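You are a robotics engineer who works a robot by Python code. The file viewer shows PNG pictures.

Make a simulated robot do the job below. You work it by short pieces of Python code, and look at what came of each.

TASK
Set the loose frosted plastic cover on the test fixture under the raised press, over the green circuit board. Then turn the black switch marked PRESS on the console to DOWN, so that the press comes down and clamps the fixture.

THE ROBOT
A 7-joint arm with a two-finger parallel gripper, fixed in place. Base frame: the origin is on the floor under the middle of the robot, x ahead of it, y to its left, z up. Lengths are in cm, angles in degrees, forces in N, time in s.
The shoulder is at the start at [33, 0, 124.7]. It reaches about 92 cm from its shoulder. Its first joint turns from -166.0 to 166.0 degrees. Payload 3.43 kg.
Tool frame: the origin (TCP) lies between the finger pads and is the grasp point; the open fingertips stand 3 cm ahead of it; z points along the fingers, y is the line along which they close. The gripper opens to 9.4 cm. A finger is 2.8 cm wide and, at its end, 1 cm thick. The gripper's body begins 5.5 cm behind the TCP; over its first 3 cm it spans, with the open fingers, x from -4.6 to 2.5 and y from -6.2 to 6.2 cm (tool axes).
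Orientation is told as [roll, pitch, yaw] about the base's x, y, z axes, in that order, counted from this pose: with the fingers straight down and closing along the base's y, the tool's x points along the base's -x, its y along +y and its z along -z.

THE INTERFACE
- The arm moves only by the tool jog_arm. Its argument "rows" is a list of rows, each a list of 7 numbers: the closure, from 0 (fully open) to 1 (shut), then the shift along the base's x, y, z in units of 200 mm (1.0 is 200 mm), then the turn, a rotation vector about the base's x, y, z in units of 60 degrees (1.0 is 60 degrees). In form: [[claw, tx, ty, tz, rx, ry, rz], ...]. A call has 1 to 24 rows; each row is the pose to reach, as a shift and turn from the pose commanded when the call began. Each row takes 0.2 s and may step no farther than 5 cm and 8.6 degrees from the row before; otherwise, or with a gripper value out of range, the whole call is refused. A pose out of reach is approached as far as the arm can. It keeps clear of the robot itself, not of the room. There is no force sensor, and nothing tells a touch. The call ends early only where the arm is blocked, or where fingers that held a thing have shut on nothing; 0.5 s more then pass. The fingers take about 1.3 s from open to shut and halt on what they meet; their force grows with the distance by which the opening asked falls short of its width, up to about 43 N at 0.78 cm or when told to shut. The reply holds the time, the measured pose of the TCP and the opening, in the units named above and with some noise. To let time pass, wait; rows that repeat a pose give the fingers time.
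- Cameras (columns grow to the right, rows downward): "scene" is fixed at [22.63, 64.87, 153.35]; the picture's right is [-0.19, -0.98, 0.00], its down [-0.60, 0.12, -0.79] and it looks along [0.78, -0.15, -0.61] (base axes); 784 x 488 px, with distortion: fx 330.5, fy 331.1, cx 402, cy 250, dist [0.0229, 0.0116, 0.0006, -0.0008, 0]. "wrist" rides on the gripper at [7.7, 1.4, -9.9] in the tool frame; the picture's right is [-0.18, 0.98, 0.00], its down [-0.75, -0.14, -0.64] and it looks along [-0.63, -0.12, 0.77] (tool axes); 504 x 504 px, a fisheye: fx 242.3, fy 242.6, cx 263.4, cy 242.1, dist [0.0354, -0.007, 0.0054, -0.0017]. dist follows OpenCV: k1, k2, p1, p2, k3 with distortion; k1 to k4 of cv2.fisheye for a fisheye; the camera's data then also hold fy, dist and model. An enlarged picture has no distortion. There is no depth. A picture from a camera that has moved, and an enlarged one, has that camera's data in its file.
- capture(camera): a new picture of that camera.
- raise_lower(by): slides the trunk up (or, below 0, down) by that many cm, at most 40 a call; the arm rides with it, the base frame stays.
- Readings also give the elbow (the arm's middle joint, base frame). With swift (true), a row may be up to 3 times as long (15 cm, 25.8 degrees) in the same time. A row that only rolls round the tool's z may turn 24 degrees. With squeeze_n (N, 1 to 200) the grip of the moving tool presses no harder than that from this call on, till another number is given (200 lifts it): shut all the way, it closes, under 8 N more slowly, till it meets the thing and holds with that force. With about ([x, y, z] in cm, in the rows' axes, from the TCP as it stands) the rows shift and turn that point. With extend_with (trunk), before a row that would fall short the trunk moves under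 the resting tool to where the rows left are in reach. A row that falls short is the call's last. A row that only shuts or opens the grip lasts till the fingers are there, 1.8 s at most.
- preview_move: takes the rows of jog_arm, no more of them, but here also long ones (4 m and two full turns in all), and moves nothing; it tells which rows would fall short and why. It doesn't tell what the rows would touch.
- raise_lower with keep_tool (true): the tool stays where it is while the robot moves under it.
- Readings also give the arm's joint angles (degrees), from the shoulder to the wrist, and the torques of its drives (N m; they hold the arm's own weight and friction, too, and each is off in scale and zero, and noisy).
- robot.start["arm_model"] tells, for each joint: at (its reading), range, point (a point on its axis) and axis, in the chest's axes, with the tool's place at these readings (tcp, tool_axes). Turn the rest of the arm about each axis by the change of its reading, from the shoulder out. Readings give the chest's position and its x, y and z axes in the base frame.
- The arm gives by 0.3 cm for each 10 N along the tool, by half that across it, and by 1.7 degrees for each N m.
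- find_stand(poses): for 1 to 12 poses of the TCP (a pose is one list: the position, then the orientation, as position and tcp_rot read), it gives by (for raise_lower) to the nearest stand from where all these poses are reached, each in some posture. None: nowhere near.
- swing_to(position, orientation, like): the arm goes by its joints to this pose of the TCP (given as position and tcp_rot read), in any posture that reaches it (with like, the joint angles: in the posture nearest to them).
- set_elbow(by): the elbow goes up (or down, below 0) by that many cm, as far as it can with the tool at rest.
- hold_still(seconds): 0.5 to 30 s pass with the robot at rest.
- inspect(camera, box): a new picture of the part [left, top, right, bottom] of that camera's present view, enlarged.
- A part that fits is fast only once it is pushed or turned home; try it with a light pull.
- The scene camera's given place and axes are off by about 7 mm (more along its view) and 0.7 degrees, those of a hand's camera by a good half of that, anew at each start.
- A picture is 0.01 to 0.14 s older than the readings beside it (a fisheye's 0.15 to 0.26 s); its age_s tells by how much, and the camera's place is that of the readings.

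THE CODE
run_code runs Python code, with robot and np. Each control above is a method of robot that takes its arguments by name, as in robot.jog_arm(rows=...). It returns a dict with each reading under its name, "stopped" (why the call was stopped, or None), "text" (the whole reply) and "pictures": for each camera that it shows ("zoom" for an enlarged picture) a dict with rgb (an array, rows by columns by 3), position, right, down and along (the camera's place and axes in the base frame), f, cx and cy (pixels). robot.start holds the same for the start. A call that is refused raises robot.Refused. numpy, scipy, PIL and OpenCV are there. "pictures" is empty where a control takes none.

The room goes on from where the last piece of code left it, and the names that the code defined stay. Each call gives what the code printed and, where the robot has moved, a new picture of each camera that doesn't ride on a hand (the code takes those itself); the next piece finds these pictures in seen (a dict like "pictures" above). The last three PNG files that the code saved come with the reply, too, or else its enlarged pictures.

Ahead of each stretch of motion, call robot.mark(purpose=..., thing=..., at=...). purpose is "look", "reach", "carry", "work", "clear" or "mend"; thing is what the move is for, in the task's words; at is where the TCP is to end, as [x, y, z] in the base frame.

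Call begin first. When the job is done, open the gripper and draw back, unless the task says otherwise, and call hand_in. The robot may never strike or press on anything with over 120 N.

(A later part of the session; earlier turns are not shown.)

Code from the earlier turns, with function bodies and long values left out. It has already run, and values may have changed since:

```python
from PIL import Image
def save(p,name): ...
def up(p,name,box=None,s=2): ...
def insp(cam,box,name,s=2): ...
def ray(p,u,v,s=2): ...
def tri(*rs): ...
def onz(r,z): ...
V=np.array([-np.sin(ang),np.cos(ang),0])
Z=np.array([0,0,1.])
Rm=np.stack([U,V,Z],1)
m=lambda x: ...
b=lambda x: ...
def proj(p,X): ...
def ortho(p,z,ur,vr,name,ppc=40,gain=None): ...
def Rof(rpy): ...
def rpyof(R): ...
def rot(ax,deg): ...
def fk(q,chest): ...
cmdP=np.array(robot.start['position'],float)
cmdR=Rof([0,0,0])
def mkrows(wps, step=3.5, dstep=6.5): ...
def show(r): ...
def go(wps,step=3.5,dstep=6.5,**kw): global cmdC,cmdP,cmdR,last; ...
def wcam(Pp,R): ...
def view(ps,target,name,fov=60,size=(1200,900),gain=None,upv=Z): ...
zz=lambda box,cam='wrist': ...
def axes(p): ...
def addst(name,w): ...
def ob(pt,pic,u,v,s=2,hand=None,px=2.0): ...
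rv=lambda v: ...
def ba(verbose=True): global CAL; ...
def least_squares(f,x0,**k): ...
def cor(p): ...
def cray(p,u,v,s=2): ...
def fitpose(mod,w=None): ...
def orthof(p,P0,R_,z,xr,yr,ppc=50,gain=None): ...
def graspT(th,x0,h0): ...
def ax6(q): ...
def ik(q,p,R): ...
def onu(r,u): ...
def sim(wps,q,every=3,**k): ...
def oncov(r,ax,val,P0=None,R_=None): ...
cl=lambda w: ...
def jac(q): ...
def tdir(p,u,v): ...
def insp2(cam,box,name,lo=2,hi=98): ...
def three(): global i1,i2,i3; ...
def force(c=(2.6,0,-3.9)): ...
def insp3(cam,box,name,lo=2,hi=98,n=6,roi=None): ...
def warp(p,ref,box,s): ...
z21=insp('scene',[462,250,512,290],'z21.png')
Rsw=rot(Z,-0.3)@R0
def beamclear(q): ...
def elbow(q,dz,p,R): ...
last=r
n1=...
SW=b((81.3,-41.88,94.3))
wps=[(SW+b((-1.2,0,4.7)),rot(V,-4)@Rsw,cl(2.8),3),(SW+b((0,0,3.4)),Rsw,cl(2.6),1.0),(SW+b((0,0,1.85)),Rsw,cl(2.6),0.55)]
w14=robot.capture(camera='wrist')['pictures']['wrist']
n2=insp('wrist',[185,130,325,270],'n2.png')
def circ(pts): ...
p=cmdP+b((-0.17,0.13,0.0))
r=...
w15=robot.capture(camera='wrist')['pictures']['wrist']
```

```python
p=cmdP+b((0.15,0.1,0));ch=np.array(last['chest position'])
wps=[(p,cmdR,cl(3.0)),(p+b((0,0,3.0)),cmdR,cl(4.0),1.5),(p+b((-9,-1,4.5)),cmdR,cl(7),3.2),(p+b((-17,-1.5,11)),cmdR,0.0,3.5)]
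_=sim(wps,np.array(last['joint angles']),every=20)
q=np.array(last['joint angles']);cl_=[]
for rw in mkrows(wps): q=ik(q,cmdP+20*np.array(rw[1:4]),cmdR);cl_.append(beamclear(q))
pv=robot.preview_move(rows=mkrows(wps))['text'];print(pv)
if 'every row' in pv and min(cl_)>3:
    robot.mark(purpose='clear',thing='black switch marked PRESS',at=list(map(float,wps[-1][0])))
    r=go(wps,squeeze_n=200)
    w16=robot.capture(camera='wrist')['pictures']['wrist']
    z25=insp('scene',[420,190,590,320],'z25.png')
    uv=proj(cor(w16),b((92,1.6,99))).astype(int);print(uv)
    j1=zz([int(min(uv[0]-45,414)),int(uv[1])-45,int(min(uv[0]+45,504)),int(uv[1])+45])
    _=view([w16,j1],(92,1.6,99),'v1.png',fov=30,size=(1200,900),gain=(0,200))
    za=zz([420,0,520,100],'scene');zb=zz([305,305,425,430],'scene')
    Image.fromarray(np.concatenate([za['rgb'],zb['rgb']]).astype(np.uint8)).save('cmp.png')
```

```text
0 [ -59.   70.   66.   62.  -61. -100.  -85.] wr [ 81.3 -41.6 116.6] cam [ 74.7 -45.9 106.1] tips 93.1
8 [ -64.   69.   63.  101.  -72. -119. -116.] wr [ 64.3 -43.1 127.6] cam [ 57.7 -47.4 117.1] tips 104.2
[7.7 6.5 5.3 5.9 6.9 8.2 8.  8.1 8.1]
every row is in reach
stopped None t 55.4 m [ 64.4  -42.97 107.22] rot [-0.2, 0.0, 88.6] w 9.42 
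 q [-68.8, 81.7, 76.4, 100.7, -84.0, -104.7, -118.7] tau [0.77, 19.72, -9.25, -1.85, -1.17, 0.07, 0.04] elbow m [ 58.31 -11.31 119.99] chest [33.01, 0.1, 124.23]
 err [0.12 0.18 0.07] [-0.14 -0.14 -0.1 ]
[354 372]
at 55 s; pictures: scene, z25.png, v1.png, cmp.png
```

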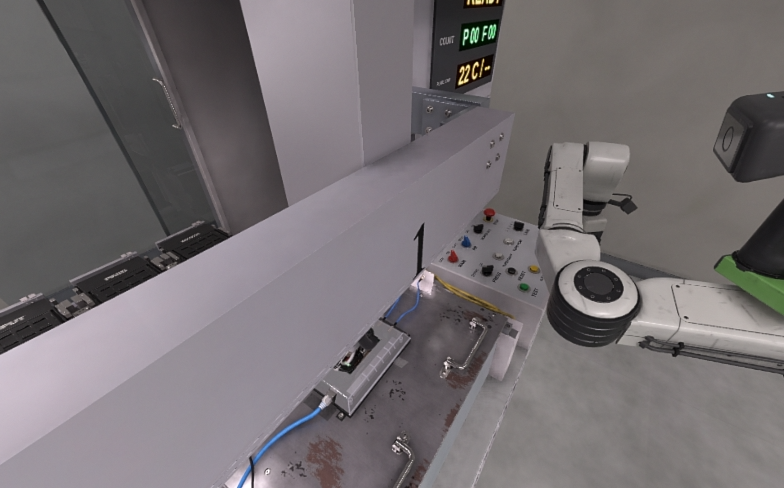

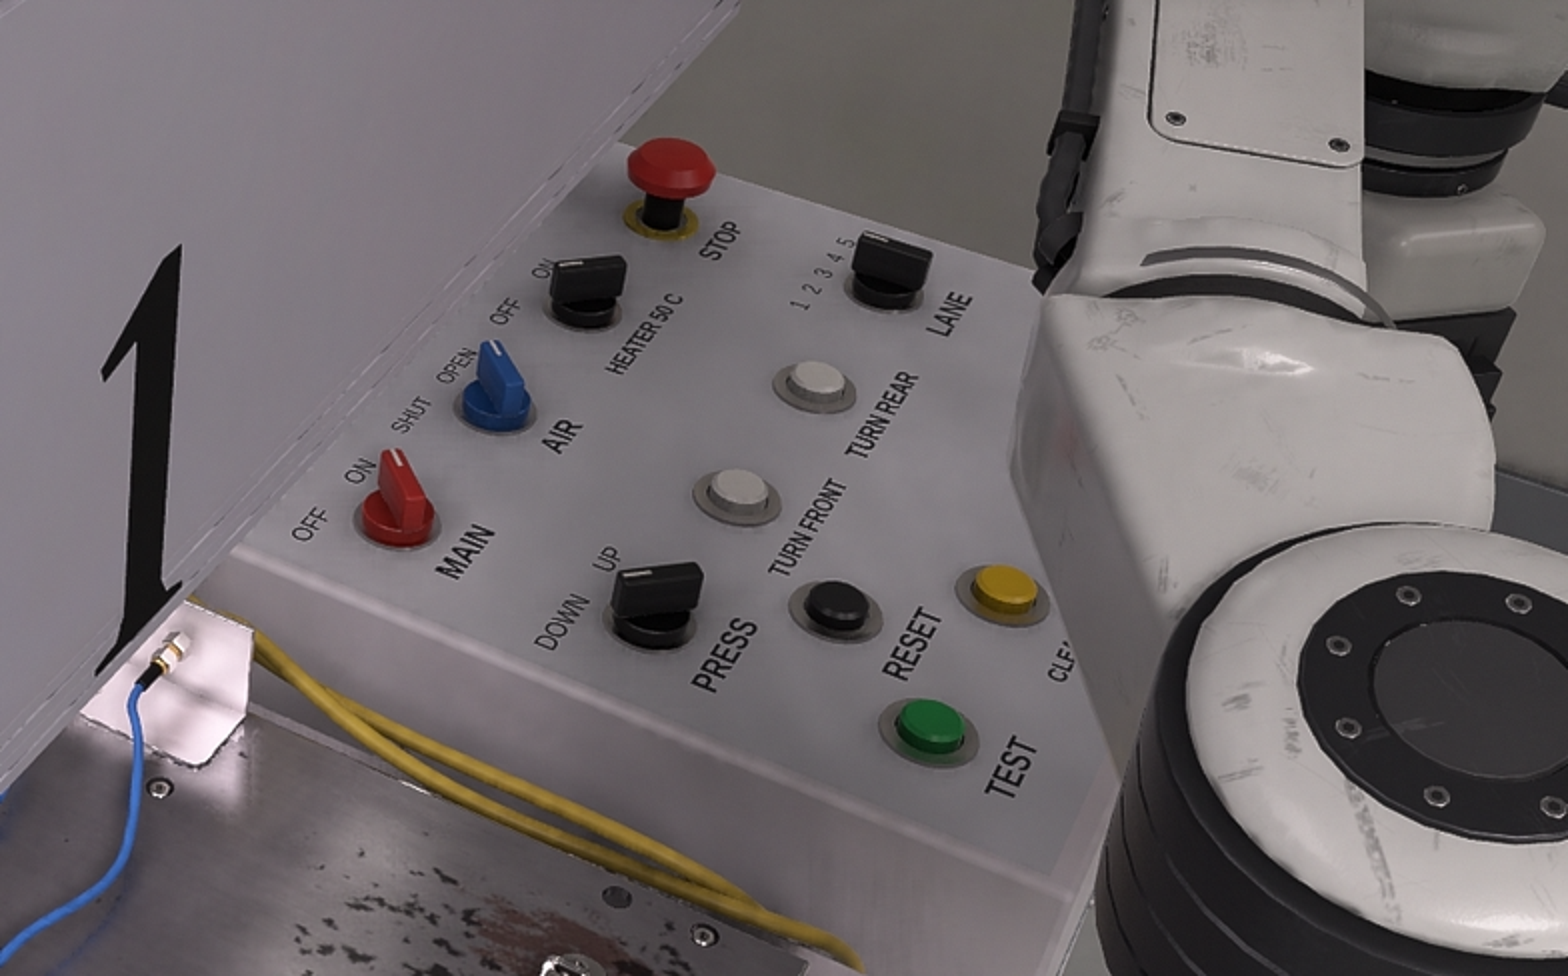

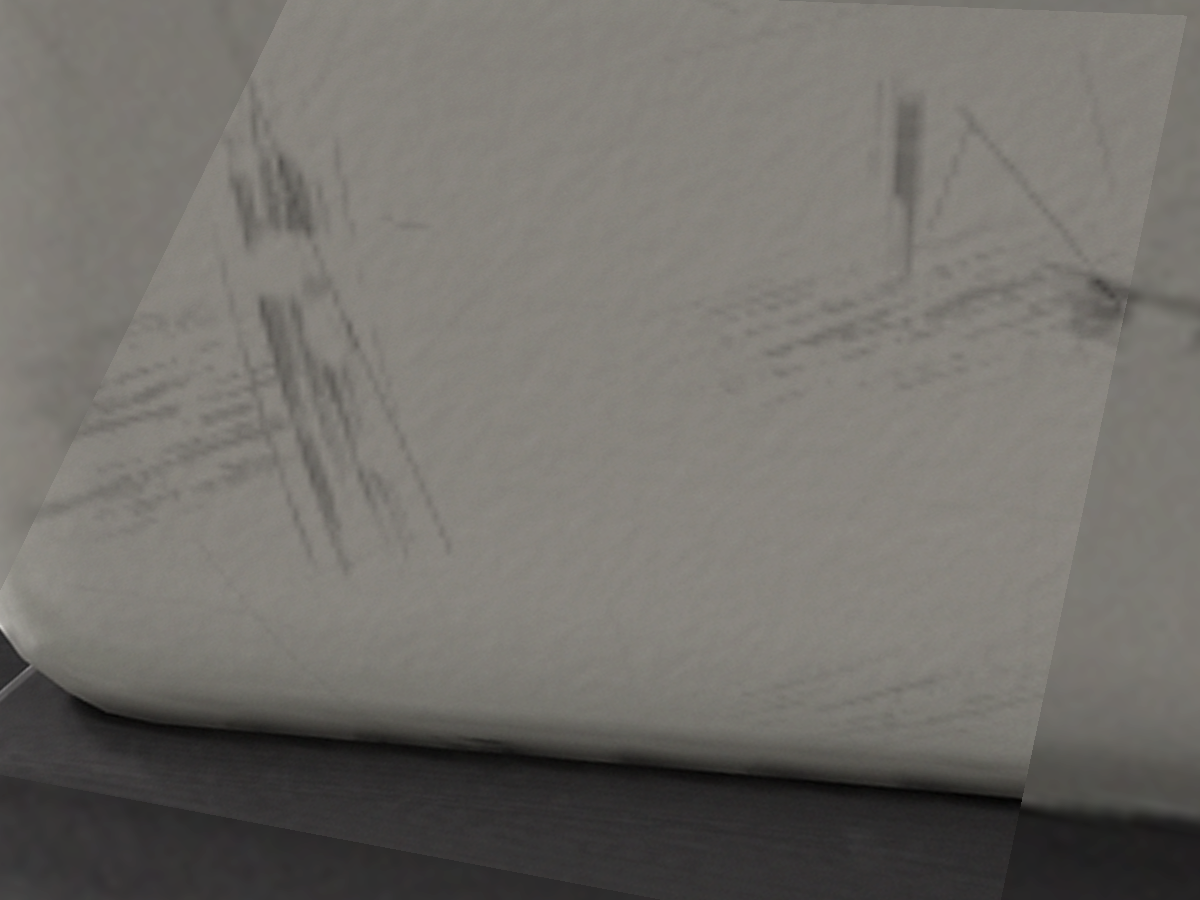

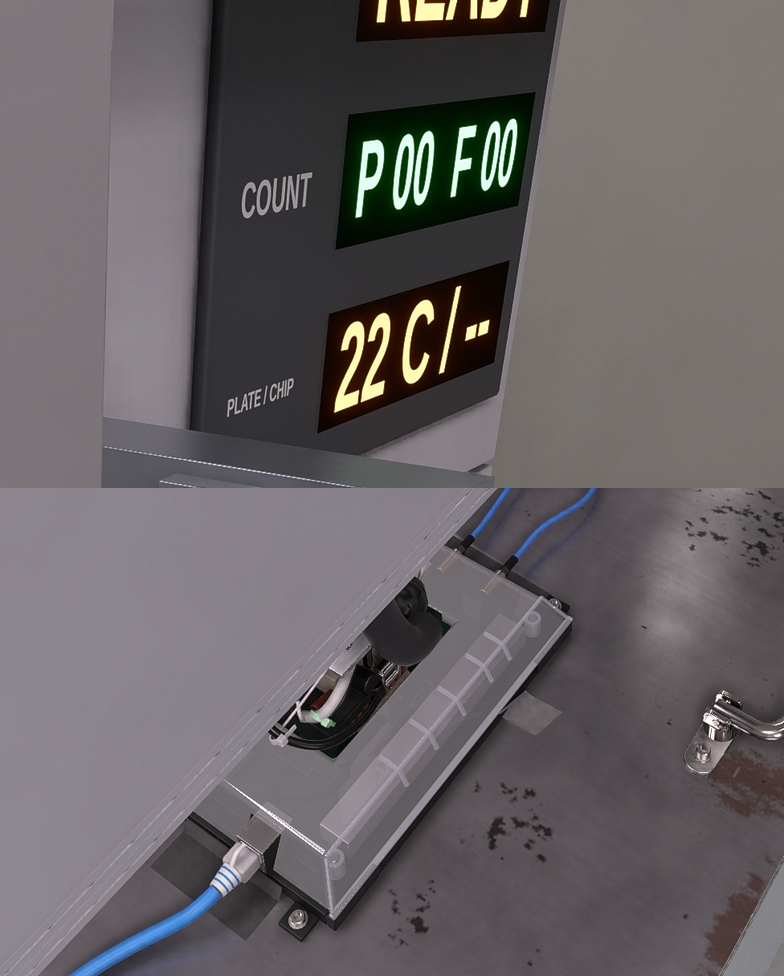

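```python
z26=insp('scene',[328,335,384,385],'z26.png')
im=orthof(z26,np.zeros(3),Rm,98.0,(86,95),(-5,8),ppc=90,gain=(0,150));Image.fromarray(im).save('o1.png')
a=onz(cray(z25,622,575),94.35);c=onz(cray(z25,700,565),94.35);d=m(a-c);print(np.degrees(np.arctan2(d[1],d[0])))
```

```text
45.2348204024697
at 55 s; pictures: z26.png, o1.png
```

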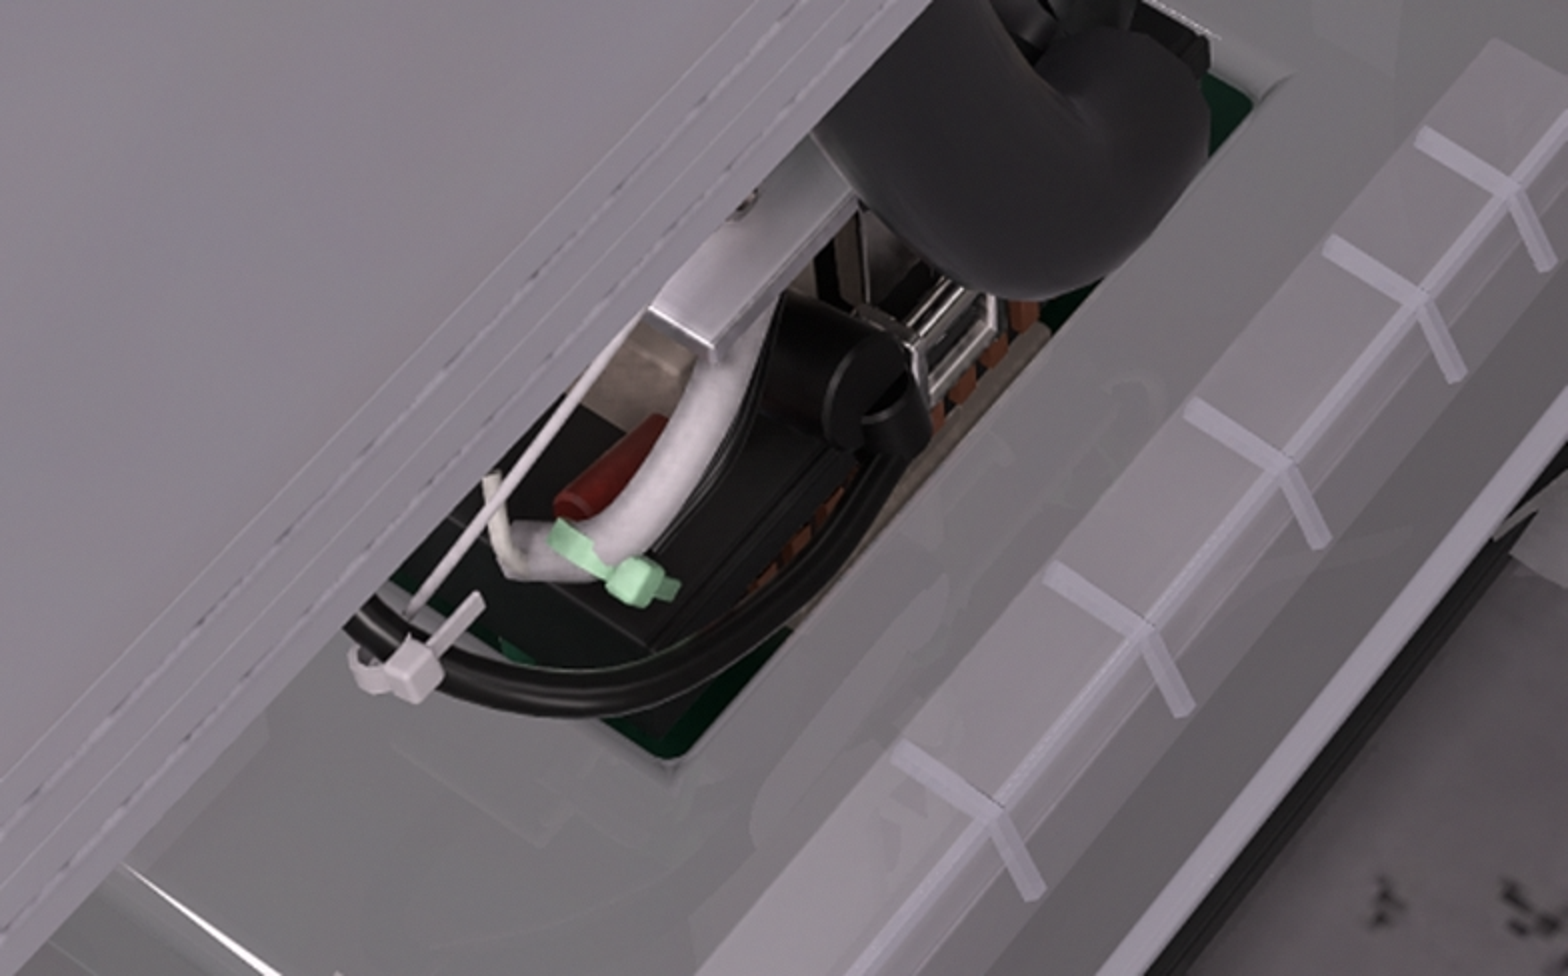

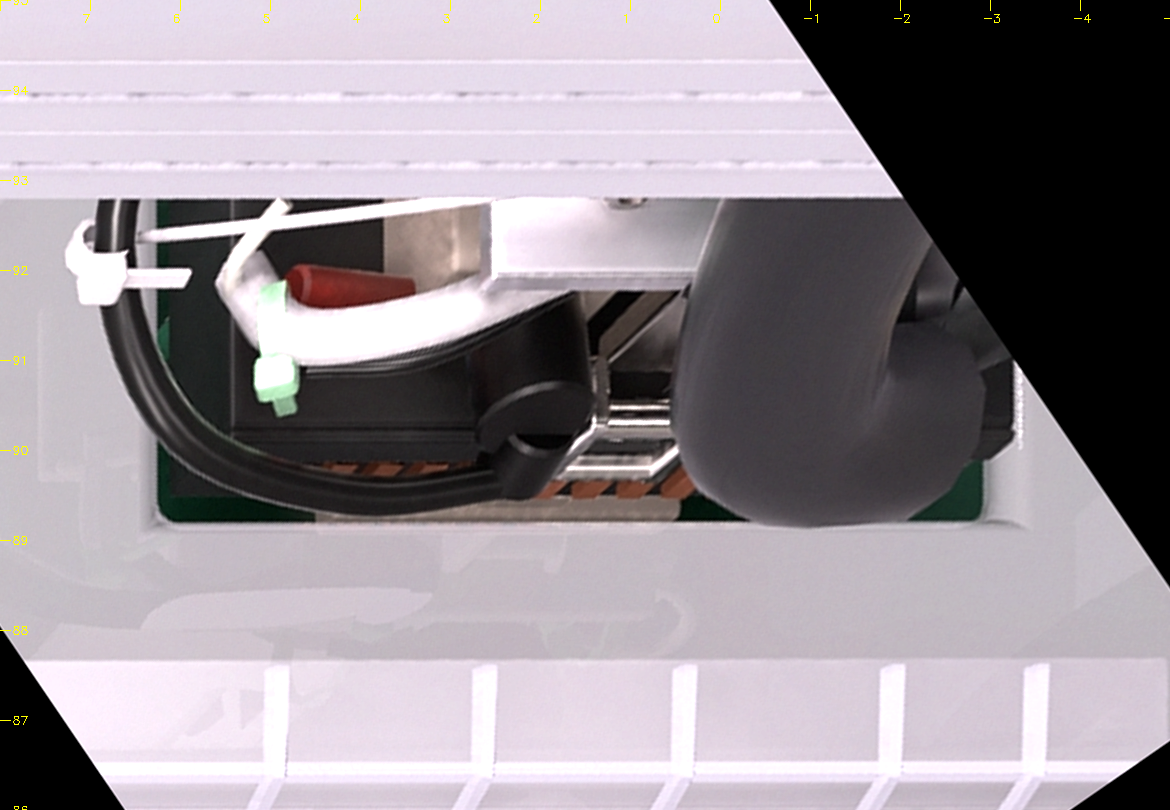

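Request:
hand_in()

```text
Handed in.
```

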